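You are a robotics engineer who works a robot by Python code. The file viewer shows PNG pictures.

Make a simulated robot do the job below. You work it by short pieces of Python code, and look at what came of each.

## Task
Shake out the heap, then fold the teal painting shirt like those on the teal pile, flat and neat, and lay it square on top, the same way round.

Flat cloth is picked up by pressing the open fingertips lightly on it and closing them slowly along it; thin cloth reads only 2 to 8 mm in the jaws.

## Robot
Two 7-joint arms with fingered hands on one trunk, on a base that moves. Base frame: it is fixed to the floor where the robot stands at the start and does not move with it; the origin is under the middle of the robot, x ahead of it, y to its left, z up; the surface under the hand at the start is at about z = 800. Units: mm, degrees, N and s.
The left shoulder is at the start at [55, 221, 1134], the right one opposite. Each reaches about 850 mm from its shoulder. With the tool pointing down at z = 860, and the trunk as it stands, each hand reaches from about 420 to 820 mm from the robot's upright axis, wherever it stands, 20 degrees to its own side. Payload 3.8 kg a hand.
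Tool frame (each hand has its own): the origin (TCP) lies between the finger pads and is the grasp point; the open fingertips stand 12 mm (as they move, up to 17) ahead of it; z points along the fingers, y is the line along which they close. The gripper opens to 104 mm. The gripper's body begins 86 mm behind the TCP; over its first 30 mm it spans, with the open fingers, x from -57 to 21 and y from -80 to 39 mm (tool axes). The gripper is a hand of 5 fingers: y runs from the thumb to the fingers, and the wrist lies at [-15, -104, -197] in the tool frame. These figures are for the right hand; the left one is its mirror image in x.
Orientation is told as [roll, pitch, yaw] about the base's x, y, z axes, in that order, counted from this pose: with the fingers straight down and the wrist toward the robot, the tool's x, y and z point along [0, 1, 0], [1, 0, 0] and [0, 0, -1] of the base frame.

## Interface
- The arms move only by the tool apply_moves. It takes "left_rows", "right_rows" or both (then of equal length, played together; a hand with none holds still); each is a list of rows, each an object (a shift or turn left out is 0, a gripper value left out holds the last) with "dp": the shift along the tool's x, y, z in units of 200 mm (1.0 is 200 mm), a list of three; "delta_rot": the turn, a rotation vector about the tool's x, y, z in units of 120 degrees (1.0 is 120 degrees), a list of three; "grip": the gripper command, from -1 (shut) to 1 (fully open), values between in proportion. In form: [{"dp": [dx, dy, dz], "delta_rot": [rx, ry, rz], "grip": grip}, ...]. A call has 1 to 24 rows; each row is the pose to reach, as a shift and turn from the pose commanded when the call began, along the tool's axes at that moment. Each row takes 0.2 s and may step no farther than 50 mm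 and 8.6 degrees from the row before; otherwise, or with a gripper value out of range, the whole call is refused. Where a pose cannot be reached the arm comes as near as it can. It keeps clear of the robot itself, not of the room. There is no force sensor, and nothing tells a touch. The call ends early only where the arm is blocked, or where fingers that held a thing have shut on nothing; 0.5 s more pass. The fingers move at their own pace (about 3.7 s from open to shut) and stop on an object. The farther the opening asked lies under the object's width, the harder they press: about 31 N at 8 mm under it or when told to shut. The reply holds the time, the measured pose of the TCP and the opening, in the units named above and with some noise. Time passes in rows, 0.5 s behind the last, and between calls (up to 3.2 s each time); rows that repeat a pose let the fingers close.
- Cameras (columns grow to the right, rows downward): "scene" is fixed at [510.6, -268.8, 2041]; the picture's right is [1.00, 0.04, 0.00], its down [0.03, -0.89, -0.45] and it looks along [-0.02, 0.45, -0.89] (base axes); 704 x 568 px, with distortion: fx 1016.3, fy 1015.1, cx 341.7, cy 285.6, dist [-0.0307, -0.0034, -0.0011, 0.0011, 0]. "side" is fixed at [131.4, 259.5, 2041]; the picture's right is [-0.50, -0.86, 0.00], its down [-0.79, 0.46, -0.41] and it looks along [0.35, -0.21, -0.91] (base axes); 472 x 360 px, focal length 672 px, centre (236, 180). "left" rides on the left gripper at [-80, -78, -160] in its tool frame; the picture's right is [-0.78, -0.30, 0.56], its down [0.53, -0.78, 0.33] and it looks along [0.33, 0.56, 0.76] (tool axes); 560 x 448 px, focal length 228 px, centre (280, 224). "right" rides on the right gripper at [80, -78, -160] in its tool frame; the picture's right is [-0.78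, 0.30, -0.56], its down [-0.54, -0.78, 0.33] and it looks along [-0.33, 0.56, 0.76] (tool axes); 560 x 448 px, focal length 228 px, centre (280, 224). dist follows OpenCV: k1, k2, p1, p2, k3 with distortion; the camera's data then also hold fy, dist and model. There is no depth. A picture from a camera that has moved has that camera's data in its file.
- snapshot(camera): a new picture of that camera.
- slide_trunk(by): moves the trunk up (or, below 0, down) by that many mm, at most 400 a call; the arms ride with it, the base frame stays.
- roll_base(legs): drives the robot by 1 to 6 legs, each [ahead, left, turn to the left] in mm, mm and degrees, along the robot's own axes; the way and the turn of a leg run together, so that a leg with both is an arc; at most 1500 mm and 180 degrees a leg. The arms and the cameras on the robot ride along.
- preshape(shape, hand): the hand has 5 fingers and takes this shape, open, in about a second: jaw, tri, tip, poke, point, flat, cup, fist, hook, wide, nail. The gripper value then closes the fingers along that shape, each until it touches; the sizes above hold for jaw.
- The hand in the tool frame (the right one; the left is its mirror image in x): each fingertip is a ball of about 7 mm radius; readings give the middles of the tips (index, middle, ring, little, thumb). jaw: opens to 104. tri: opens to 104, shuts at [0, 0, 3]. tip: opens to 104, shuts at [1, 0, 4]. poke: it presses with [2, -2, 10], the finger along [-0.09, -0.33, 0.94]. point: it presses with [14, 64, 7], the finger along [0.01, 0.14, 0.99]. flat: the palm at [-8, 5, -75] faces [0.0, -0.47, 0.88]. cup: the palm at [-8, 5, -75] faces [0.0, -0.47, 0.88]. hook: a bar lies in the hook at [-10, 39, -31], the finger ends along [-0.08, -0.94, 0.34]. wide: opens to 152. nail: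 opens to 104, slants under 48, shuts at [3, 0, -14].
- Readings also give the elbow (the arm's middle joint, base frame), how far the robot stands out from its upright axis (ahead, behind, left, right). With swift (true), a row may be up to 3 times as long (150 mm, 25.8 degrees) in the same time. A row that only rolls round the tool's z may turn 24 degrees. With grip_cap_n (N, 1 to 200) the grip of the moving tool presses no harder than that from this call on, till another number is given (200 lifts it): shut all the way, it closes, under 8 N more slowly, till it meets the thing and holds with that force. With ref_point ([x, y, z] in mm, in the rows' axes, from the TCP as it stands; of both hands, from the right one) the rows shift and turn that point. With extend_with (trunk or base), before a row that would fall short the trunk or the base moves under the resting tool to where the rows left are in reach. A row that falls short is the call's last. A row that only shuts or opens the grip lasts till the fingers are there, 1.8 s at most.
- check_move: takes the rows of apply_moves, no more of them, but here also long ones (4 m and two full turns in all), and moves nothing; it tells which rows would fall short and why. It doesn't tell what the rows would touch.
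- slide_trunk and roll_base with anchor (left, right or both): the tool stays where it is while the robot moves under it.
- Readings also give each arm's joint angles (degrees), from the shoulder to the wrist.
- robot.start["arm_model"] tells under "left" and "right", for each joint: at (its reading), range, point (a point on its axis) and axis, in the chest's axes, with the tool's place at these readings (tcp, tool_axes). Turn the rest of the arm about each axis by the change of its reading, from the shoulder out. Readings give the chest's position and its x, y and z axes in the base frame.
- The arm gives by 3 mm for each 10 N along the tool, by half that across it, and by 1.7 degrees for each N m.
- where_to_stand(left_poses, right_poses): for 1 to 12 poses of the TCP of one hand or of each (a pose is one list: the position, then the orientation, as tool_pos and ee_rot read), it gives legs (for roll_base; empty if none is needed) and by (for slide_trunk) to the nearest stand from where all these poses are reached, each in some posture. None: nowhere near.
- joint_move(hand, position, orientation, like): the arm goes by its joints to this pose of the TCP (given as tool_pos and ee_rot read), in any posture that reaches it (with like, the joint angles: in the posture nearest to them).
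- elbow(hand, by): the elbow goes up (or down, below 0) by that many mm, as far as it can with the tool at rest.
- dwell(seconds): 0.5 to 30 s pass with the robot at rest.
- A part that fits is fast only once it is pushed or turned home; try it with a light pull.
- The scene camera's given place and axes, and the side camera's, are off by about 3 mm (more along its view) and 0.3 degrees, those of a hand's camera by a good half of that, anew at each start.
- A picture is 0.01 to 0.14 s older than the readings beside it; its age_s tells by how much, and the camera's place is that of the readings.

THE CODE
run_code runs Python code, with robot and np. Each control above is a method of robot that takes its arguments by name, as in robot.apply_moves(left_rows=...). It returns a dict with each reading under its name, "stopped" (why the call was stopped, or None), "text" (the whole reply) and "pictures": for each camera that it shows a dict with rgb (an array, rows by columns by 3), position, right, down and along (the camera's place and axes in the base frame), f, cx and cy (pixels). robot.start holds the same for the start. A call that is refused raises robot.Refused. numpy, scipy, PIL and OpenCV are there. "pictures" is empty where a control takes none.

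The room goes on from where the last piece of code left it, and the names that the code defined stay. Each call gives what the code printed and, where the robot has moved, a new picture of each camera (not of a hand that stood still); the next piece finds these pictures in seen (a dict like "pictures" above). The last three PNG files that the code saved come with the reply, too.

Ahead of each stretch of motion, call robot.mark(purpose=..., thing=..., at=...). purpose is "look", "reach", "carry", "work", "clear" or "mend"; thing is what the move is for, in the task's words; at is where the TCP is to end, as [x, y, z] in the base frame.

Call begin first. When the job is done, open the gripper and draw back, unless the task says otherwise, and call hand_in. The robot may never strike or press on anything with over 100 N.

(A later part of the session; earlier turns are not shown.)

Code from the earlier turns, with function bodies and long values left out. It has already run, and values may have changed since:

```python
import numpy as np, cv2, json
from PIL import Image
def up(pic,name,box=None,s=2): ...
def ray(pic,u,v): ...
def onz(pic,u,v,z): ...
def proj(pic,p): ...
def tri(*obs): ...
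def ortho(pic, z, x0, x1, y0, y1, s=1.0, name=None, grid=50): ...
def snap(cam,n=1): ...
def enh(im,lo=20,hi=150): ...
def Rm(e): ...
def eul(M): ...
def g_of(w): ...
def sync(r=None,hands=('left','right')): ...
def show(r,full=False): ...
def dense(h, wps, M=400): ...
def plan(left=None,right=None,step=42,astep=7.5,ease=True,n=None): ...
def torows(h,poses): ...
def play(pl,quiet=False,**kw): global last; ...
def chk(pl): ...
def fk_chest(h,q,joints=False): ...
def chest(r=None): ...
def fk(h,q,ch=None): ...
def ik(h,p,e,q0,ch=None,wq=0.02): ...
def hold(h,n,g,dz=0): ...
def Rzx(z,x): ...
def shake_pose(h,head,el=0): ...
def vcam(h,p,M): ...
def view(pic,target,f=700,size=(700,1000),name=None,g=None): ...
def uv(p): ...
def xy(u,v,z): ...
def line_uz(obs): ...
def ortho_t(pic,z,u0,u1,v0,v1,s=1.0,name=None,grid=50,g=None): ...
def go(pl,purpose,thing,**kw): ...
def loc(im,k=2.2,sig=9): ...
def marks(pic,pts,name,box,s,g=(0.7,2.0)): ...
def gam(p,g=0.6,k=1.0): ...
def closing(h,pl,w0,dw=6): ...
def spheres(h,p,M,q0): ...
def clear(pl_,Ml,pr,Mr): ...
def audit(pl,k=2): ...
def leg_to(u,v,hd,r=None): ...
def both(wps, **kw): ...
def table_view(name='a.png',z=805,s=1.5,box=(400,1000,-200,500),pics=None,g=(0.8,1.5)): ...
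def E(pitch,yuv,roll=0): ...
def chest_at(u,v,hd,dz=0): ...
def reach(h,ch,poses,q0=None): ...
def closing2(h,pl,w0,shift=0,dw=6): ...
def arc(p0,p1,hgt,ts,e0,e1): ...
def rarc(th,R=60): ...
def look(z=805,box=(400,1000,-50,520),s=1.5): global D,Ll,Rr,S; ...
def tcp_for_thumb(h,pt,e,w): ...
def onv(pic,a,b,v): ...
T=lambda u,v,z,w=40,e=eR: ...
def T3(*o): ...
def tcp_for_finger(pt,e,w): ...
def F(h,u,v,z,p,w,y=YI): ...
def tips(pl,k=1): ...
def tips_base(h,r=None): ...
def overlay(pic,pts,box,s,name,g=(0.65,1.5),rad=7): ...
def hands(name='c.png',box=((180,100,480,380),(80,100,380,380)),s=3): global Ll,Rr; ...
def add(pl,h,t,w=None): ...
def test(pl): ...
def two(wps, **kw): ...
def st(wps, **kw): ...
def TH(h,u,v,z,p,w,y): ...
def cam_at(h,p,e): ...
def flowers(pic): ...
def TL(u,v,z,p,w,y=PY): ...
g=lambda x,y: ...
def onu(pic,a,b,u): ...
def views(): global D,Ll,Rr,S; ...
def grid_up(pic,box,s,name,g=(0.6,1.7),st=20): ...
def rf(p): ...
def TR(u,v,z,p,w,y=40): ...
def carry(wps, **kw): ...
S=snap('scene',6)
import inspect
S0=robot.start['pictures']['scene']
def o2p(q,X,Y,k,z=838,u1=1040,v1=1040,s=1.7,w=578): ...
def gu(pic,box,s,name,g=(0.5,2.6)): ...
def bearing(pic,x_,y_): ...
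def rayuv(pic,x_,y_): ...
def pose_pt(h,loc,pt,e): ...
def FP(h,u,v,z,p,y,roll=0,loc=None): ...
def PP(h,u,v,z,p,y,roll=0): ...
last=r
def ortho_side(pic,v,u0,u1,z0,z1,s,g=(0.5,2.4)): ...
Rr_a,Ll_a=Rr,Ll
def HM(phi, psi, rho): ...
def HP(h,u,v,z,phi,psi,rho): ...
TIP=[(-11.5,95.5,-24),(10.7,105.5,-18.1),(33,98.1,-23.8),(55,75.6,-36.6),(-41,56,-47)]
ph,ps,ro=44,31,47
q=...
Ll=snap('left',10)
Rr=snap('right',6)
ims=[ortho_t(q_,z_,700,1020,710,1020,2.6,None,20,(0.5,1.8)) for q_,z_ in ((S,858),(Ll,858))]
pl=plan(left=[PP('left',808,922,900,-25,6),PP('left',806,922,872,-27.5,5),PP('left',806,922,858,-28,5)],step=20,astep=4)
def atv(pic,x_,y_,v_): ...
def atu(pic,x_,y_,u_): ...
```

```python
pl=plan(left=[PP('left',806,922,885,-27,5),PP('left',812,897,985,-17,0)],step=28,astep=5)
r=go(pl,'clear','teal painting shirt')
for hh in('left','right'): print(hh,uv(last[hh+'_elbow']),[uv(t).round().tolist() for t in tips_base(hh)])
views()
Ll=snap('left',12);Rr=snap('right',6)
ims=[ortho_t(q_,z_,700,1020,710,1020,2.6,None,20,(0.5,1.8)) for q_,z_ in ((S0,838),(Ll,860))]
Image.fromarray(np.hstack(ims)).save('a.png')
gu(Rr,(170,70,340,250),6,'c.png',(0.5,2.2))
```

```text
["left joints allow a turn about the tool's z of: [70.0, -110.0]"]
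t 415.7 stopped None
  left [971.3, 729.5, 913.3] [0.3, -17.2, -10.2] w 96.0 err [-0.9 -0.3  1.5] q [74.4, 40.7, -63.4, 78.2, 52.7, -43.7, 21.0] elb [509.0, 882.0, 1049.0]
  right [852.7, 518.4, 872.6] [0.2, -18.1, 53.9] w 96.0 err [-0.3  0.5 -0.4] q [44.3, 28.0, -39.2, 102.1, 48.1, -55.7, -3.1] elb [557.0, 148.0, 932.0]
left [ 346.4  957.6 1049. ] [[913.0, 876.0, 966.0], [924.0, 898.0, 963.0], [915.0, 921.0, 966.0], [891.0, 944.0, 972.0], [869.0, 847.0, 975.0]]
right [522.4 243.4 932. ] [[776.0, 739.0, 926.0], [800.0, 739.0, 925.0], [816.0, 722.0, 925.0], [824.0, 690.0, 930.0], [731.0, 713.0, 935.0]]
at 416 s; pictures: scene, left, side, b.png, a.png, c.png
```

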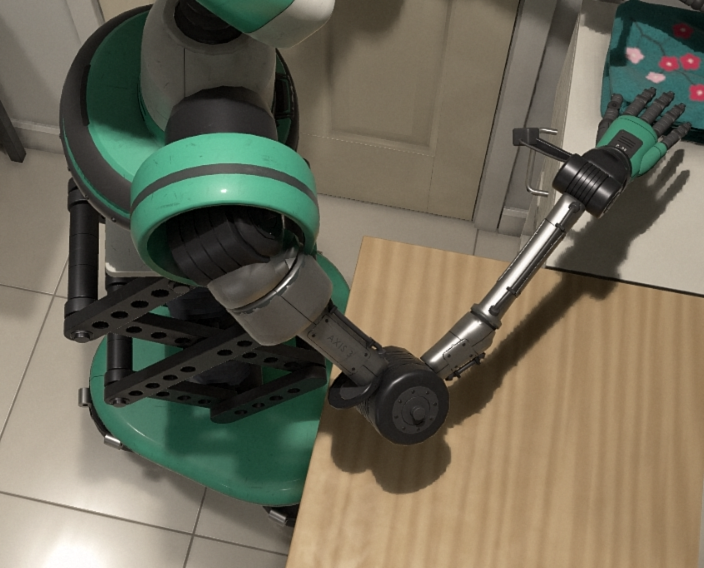

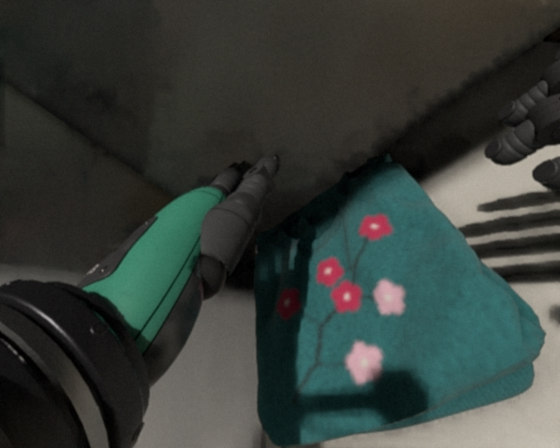

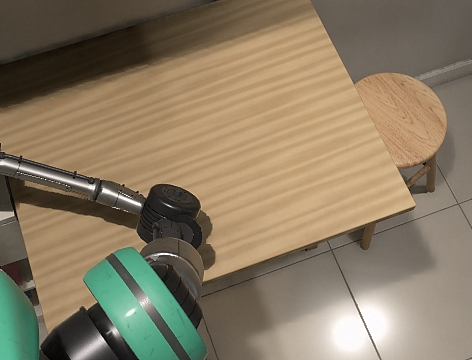

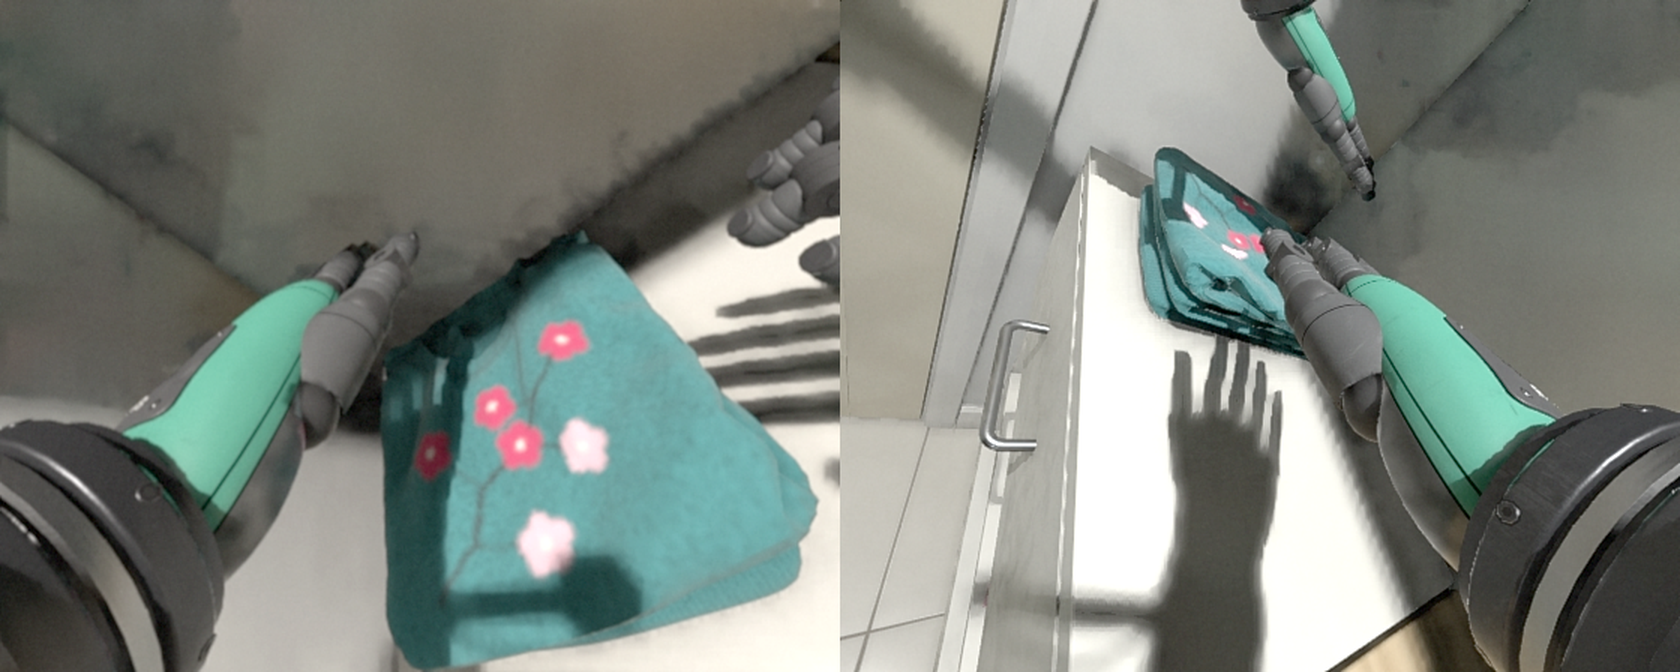

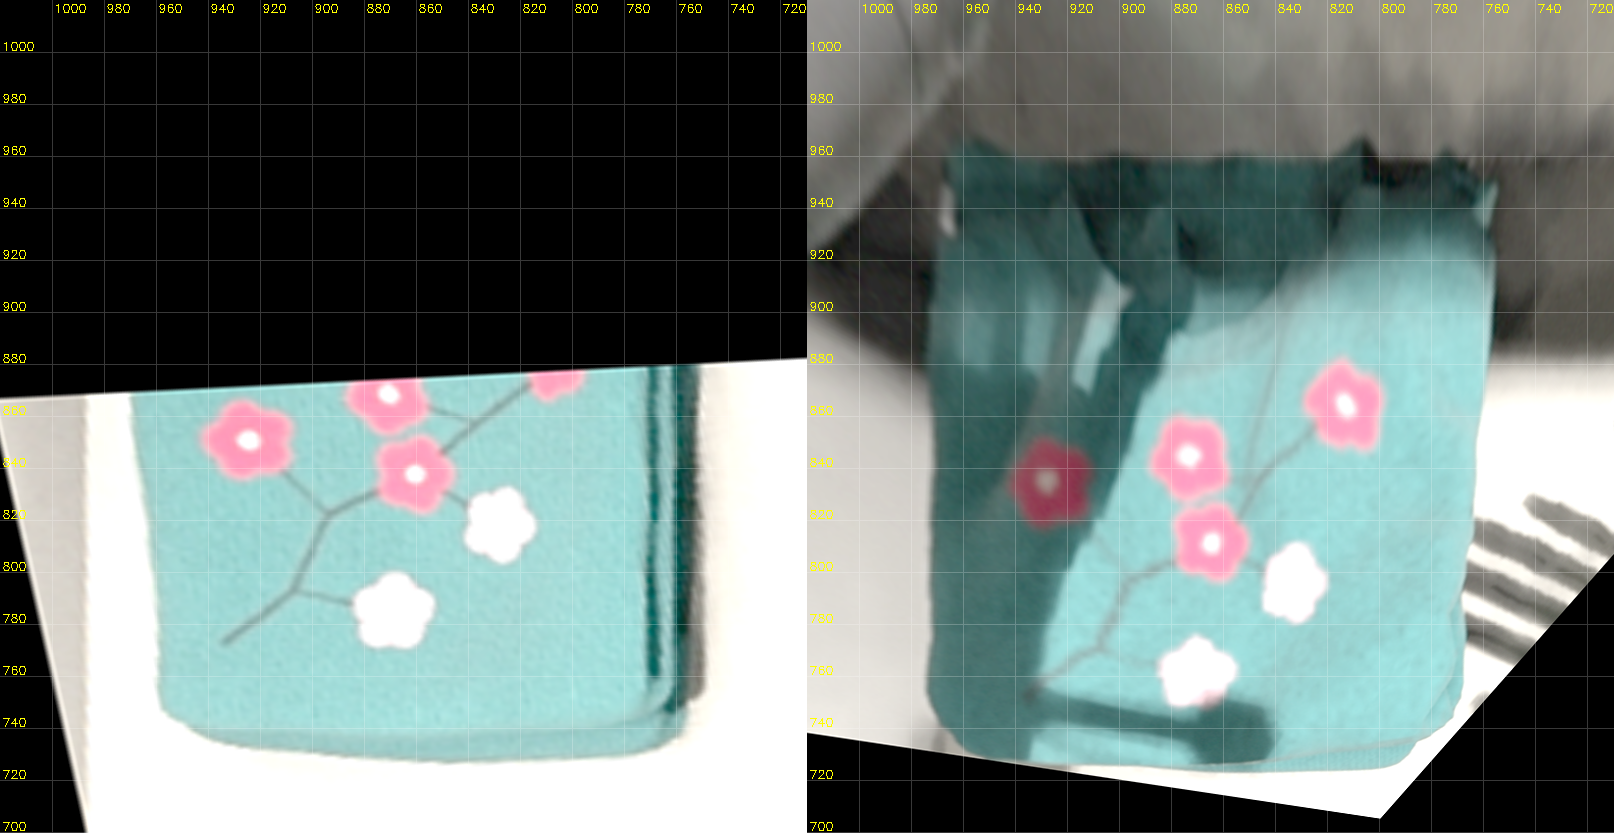

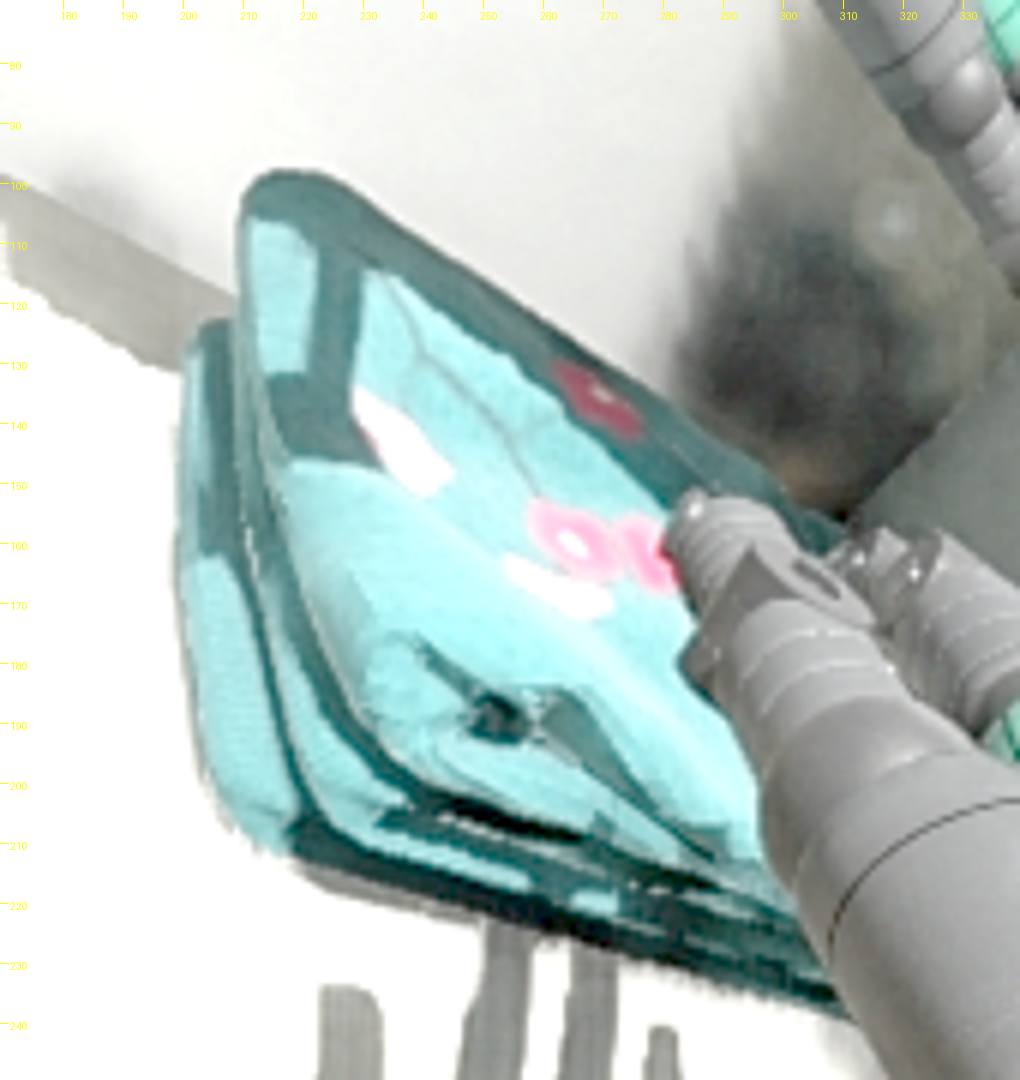

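```python
for u_ in (760,780,800): print('before',u_,[atu(Ll_a,a_,b_,u_).tolist() for a_,b_ in [(510,125),(490,115),(465,106)]])
Sx=snap('scene',4)
print(flowers(Sx))
Lz=gu(Ll,(240,140,550,448),4,'a.png',(0.5,2.2))
fl={'A':((288,303),(269.5,135.5)),'C':((346.5,297),(264.5,160)),'P1':((364,362),(236,143)),'P2':((390,297),(262,167.5))}
for k,(a_,b_) in fl.items(): print(k,T3((Ll,*a_),(Rr,*b_)))
print('kink',T3((Ll,517,293),(Rr,266,184.5)),'fold top',T3((Ll,520,337),(Rr,238,175)))
```

```text
before 760 [[760.0, 772.0, 875.0], [760.0, 775.0, 880.0], [760.0, 779.0, 886.0]]
before 780 [[780.0, 762.0, 862.0], [780.0, 766.0, 869.0], [780.0, 772.0, 876.0]]
before 800 [[800.0, 753.0, 848.0], [800.0, 758.0, 857.0], [800.0, 764.0, 866.0]]
[([681.8, 30.3], 165), ([633.7, 54.5], 141), ([679.6, 62.3], 525), ([655.3, 77.0], 85), ([696.7, 92.2], 225)]
A (array([834., 929., 856.]), [1.8, 1.8])
C (array([819.3, 871.2, 840.6]), [2.0, 2.0])
P1 (array([764.5, 876. , 842.4]), [0.8, 0.8])
P2 (array([798.6, 834.1, 848.5]), [1.5, 1.5])
kink (array([766.2, 767.7, 869.9]), [3.5, 3.5]) fold top (array([744.6, 782.3, 857.6]), [1.9, 1.9])
at 416 s; pictures: a.png
```

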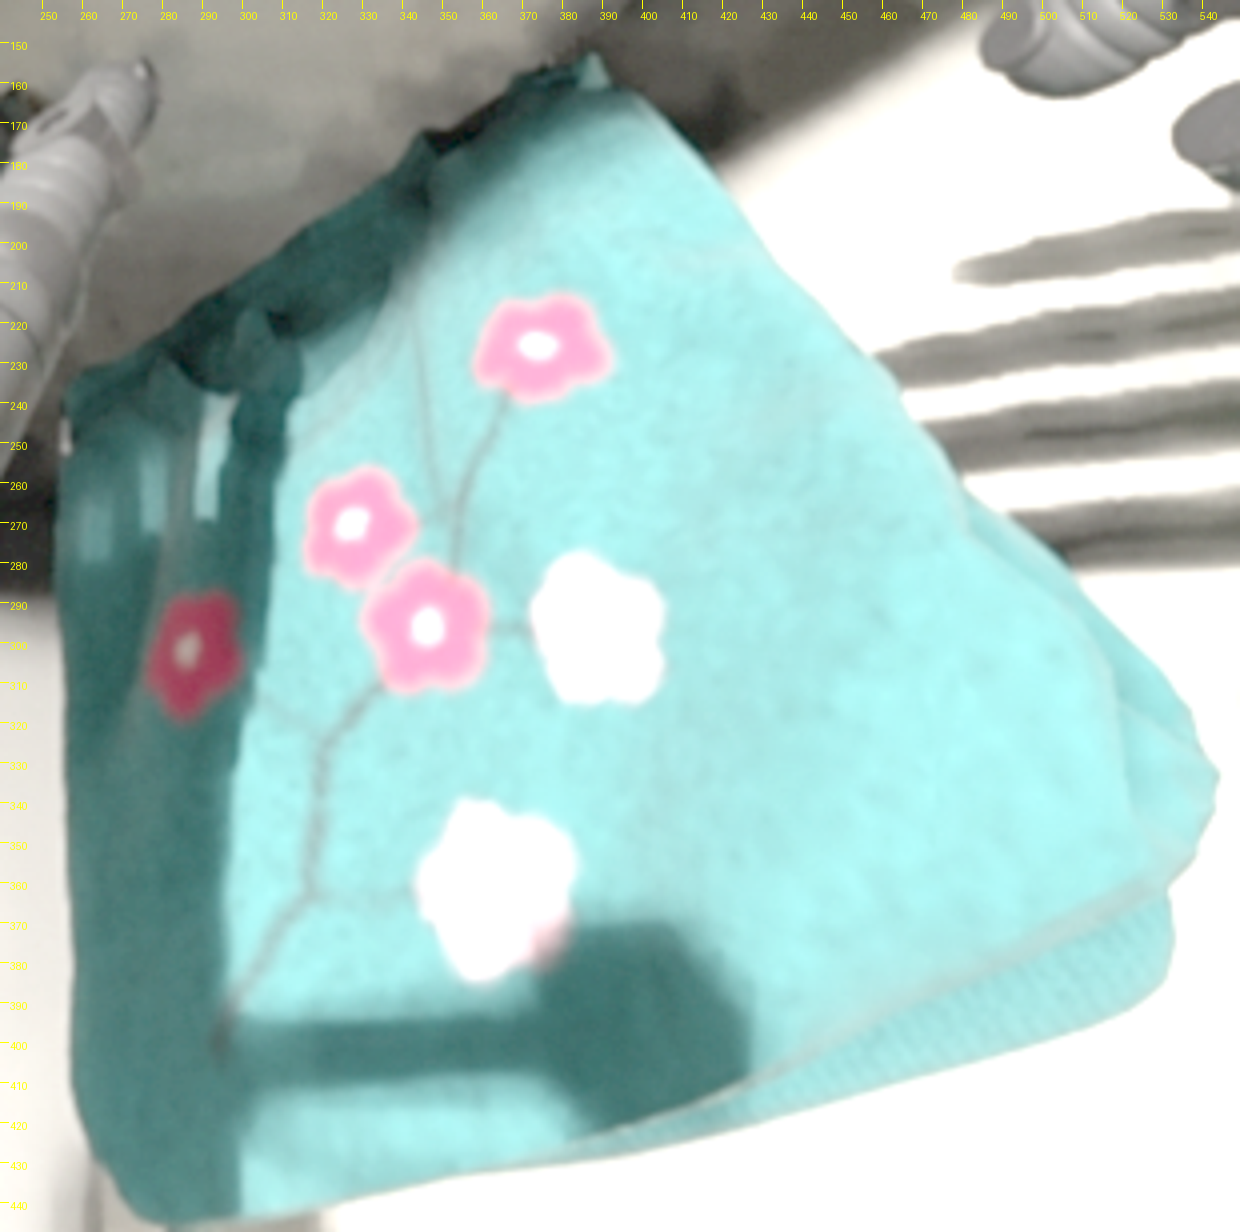

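```python
bh=np.radians(last['robot x, y, heading'][2]);dd=-230*np.array([np.cos(bh),np.sin(bh),0])
robot.mark(purpose='clear',thing='teal painting shirt',at=[round(float(t)) for t in np.array(last['right_tool_pos'])+dd])
r=robot.roll_base(legs=[[-230,0,0]]);last=r;sync();show(r)
views()
Ll=snap('left',8);Rr=snap('right',6);S=snap('scene',4)
Image.fromarray(np.hstack([gu(S0,(560,0,704,170),6,None,(0.7,1.4)),gu(S,(560,0,704,170),6,None,(0.7,1.4))])).save('a.png')
Image.fromarray(np.hstack([gam(Ll,0.6,1.6),gam(Rr,0.6,1.6)])).resize((1960,784),Image.LANCZOS).save('b.png')
```

```text
t 418.1 stopped None
  left [738.9, 702.3, 912.0] [0.1, -16.9, -9.7] w 96.0 err [0. 0. 0.] q [74.5, 40.5, -63.4, 77.8, 53.0, -43.9, 20.7] elb [275.1, 851.0, 1049.2]
  right [621.4, 490.4, 872.3] [0.2, -18.1, 54.2] w 96.0 err [0. 0. 0.] q [44.3, 28.0, -39.2, 102.1, 48.1, -55.7, -3.1] elb [327.2, 118.0, 931.9]
at 418 s; pictures: scene, right, left, side, a.png, b.png
```

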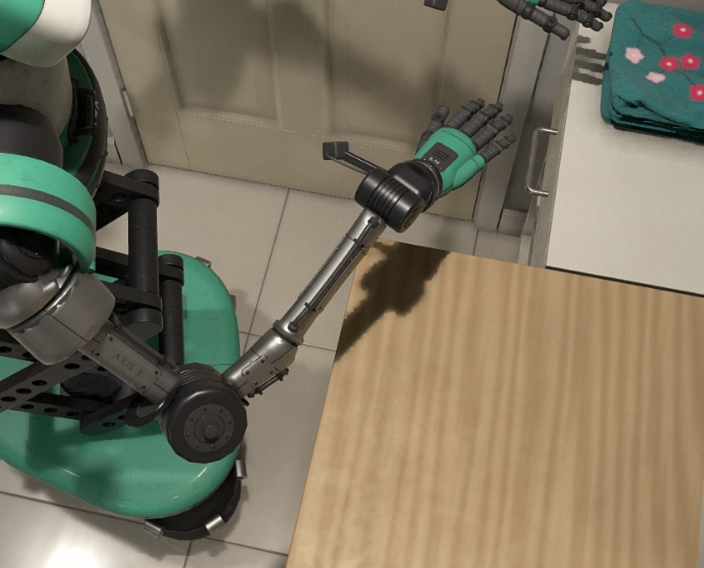

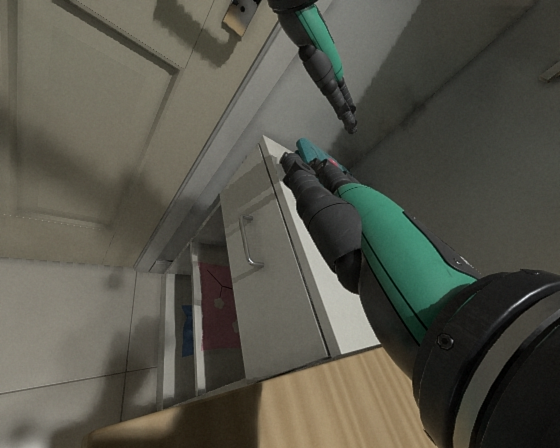

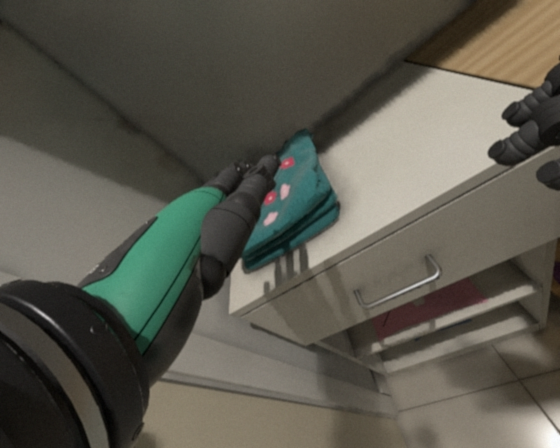

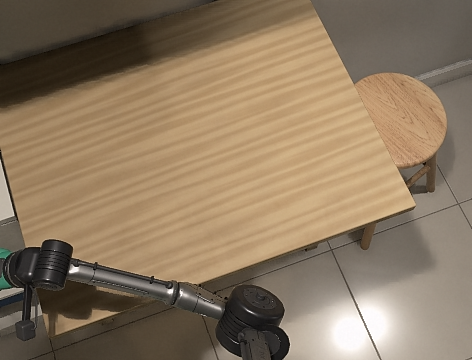

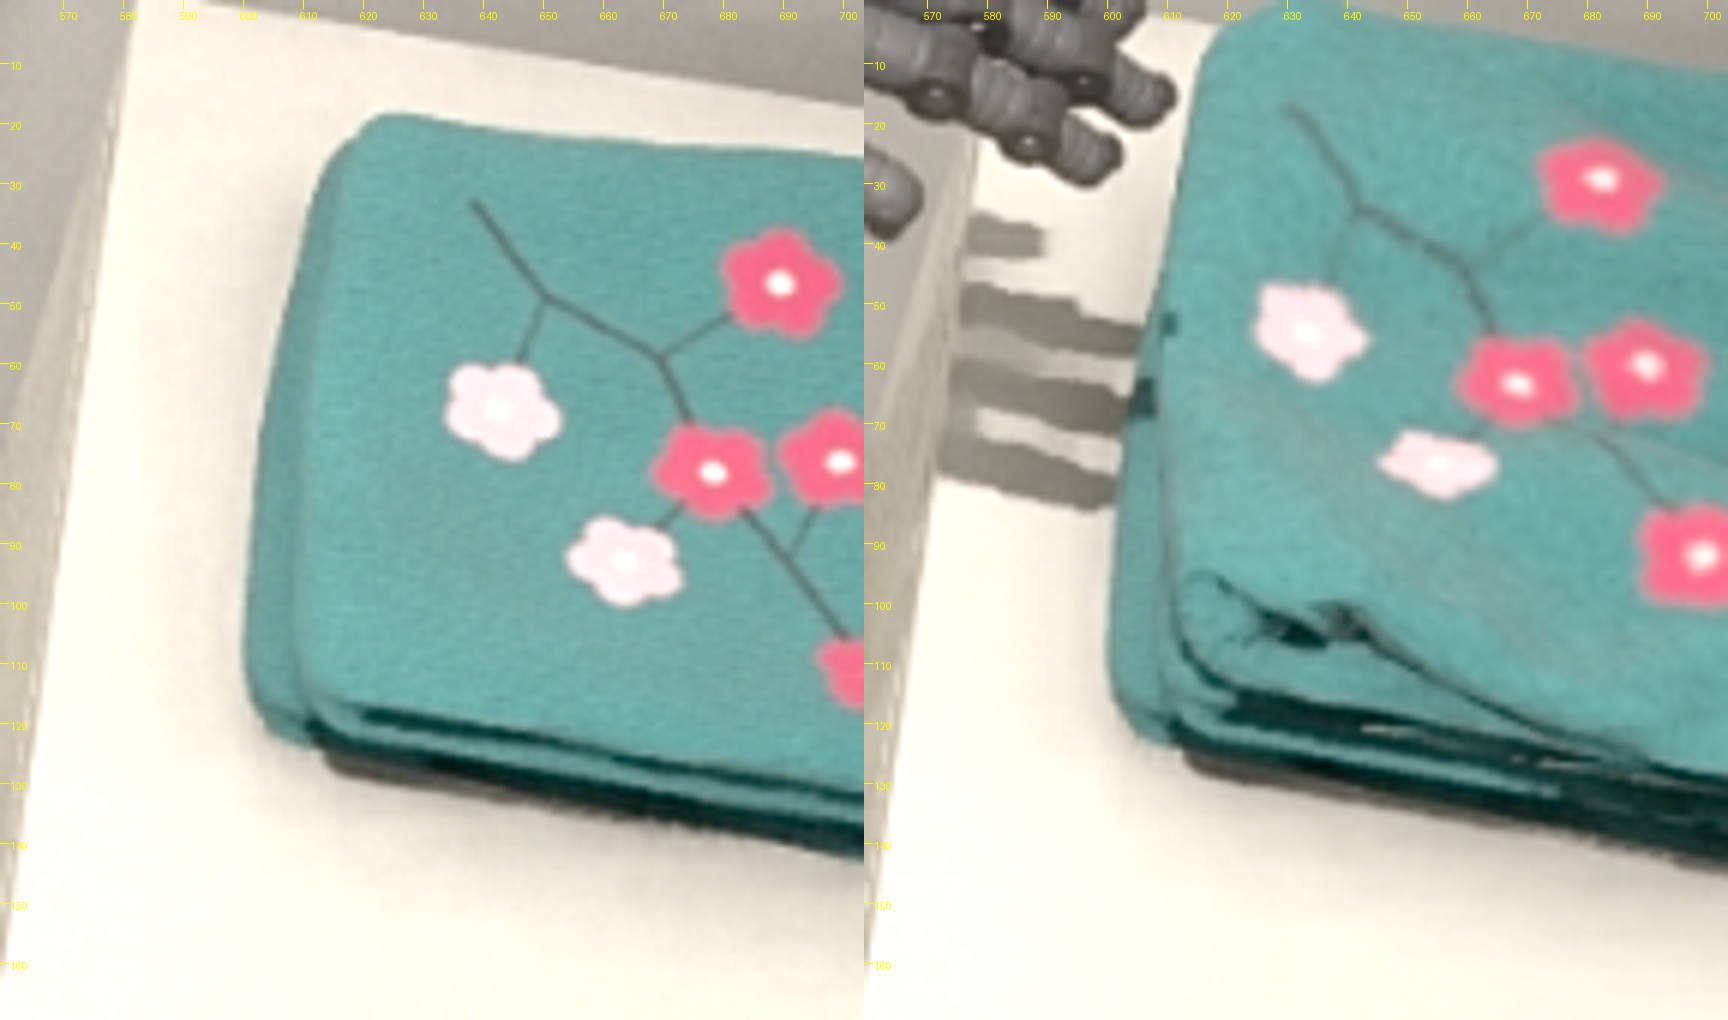

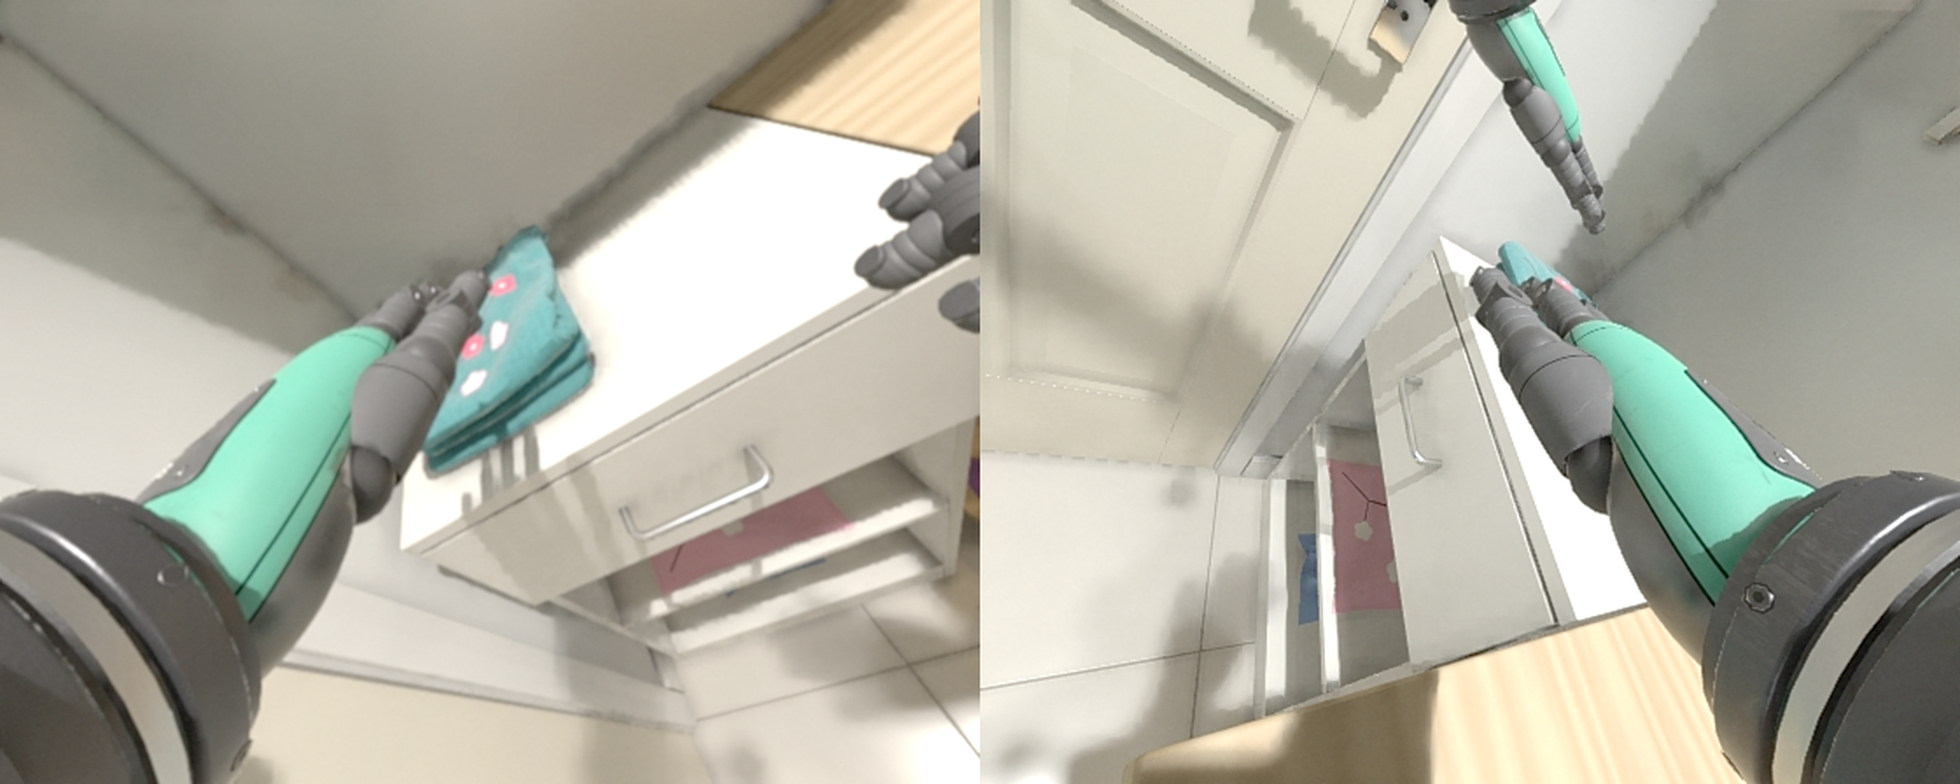

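Request:
hand_in()

```text
Handed in.
```

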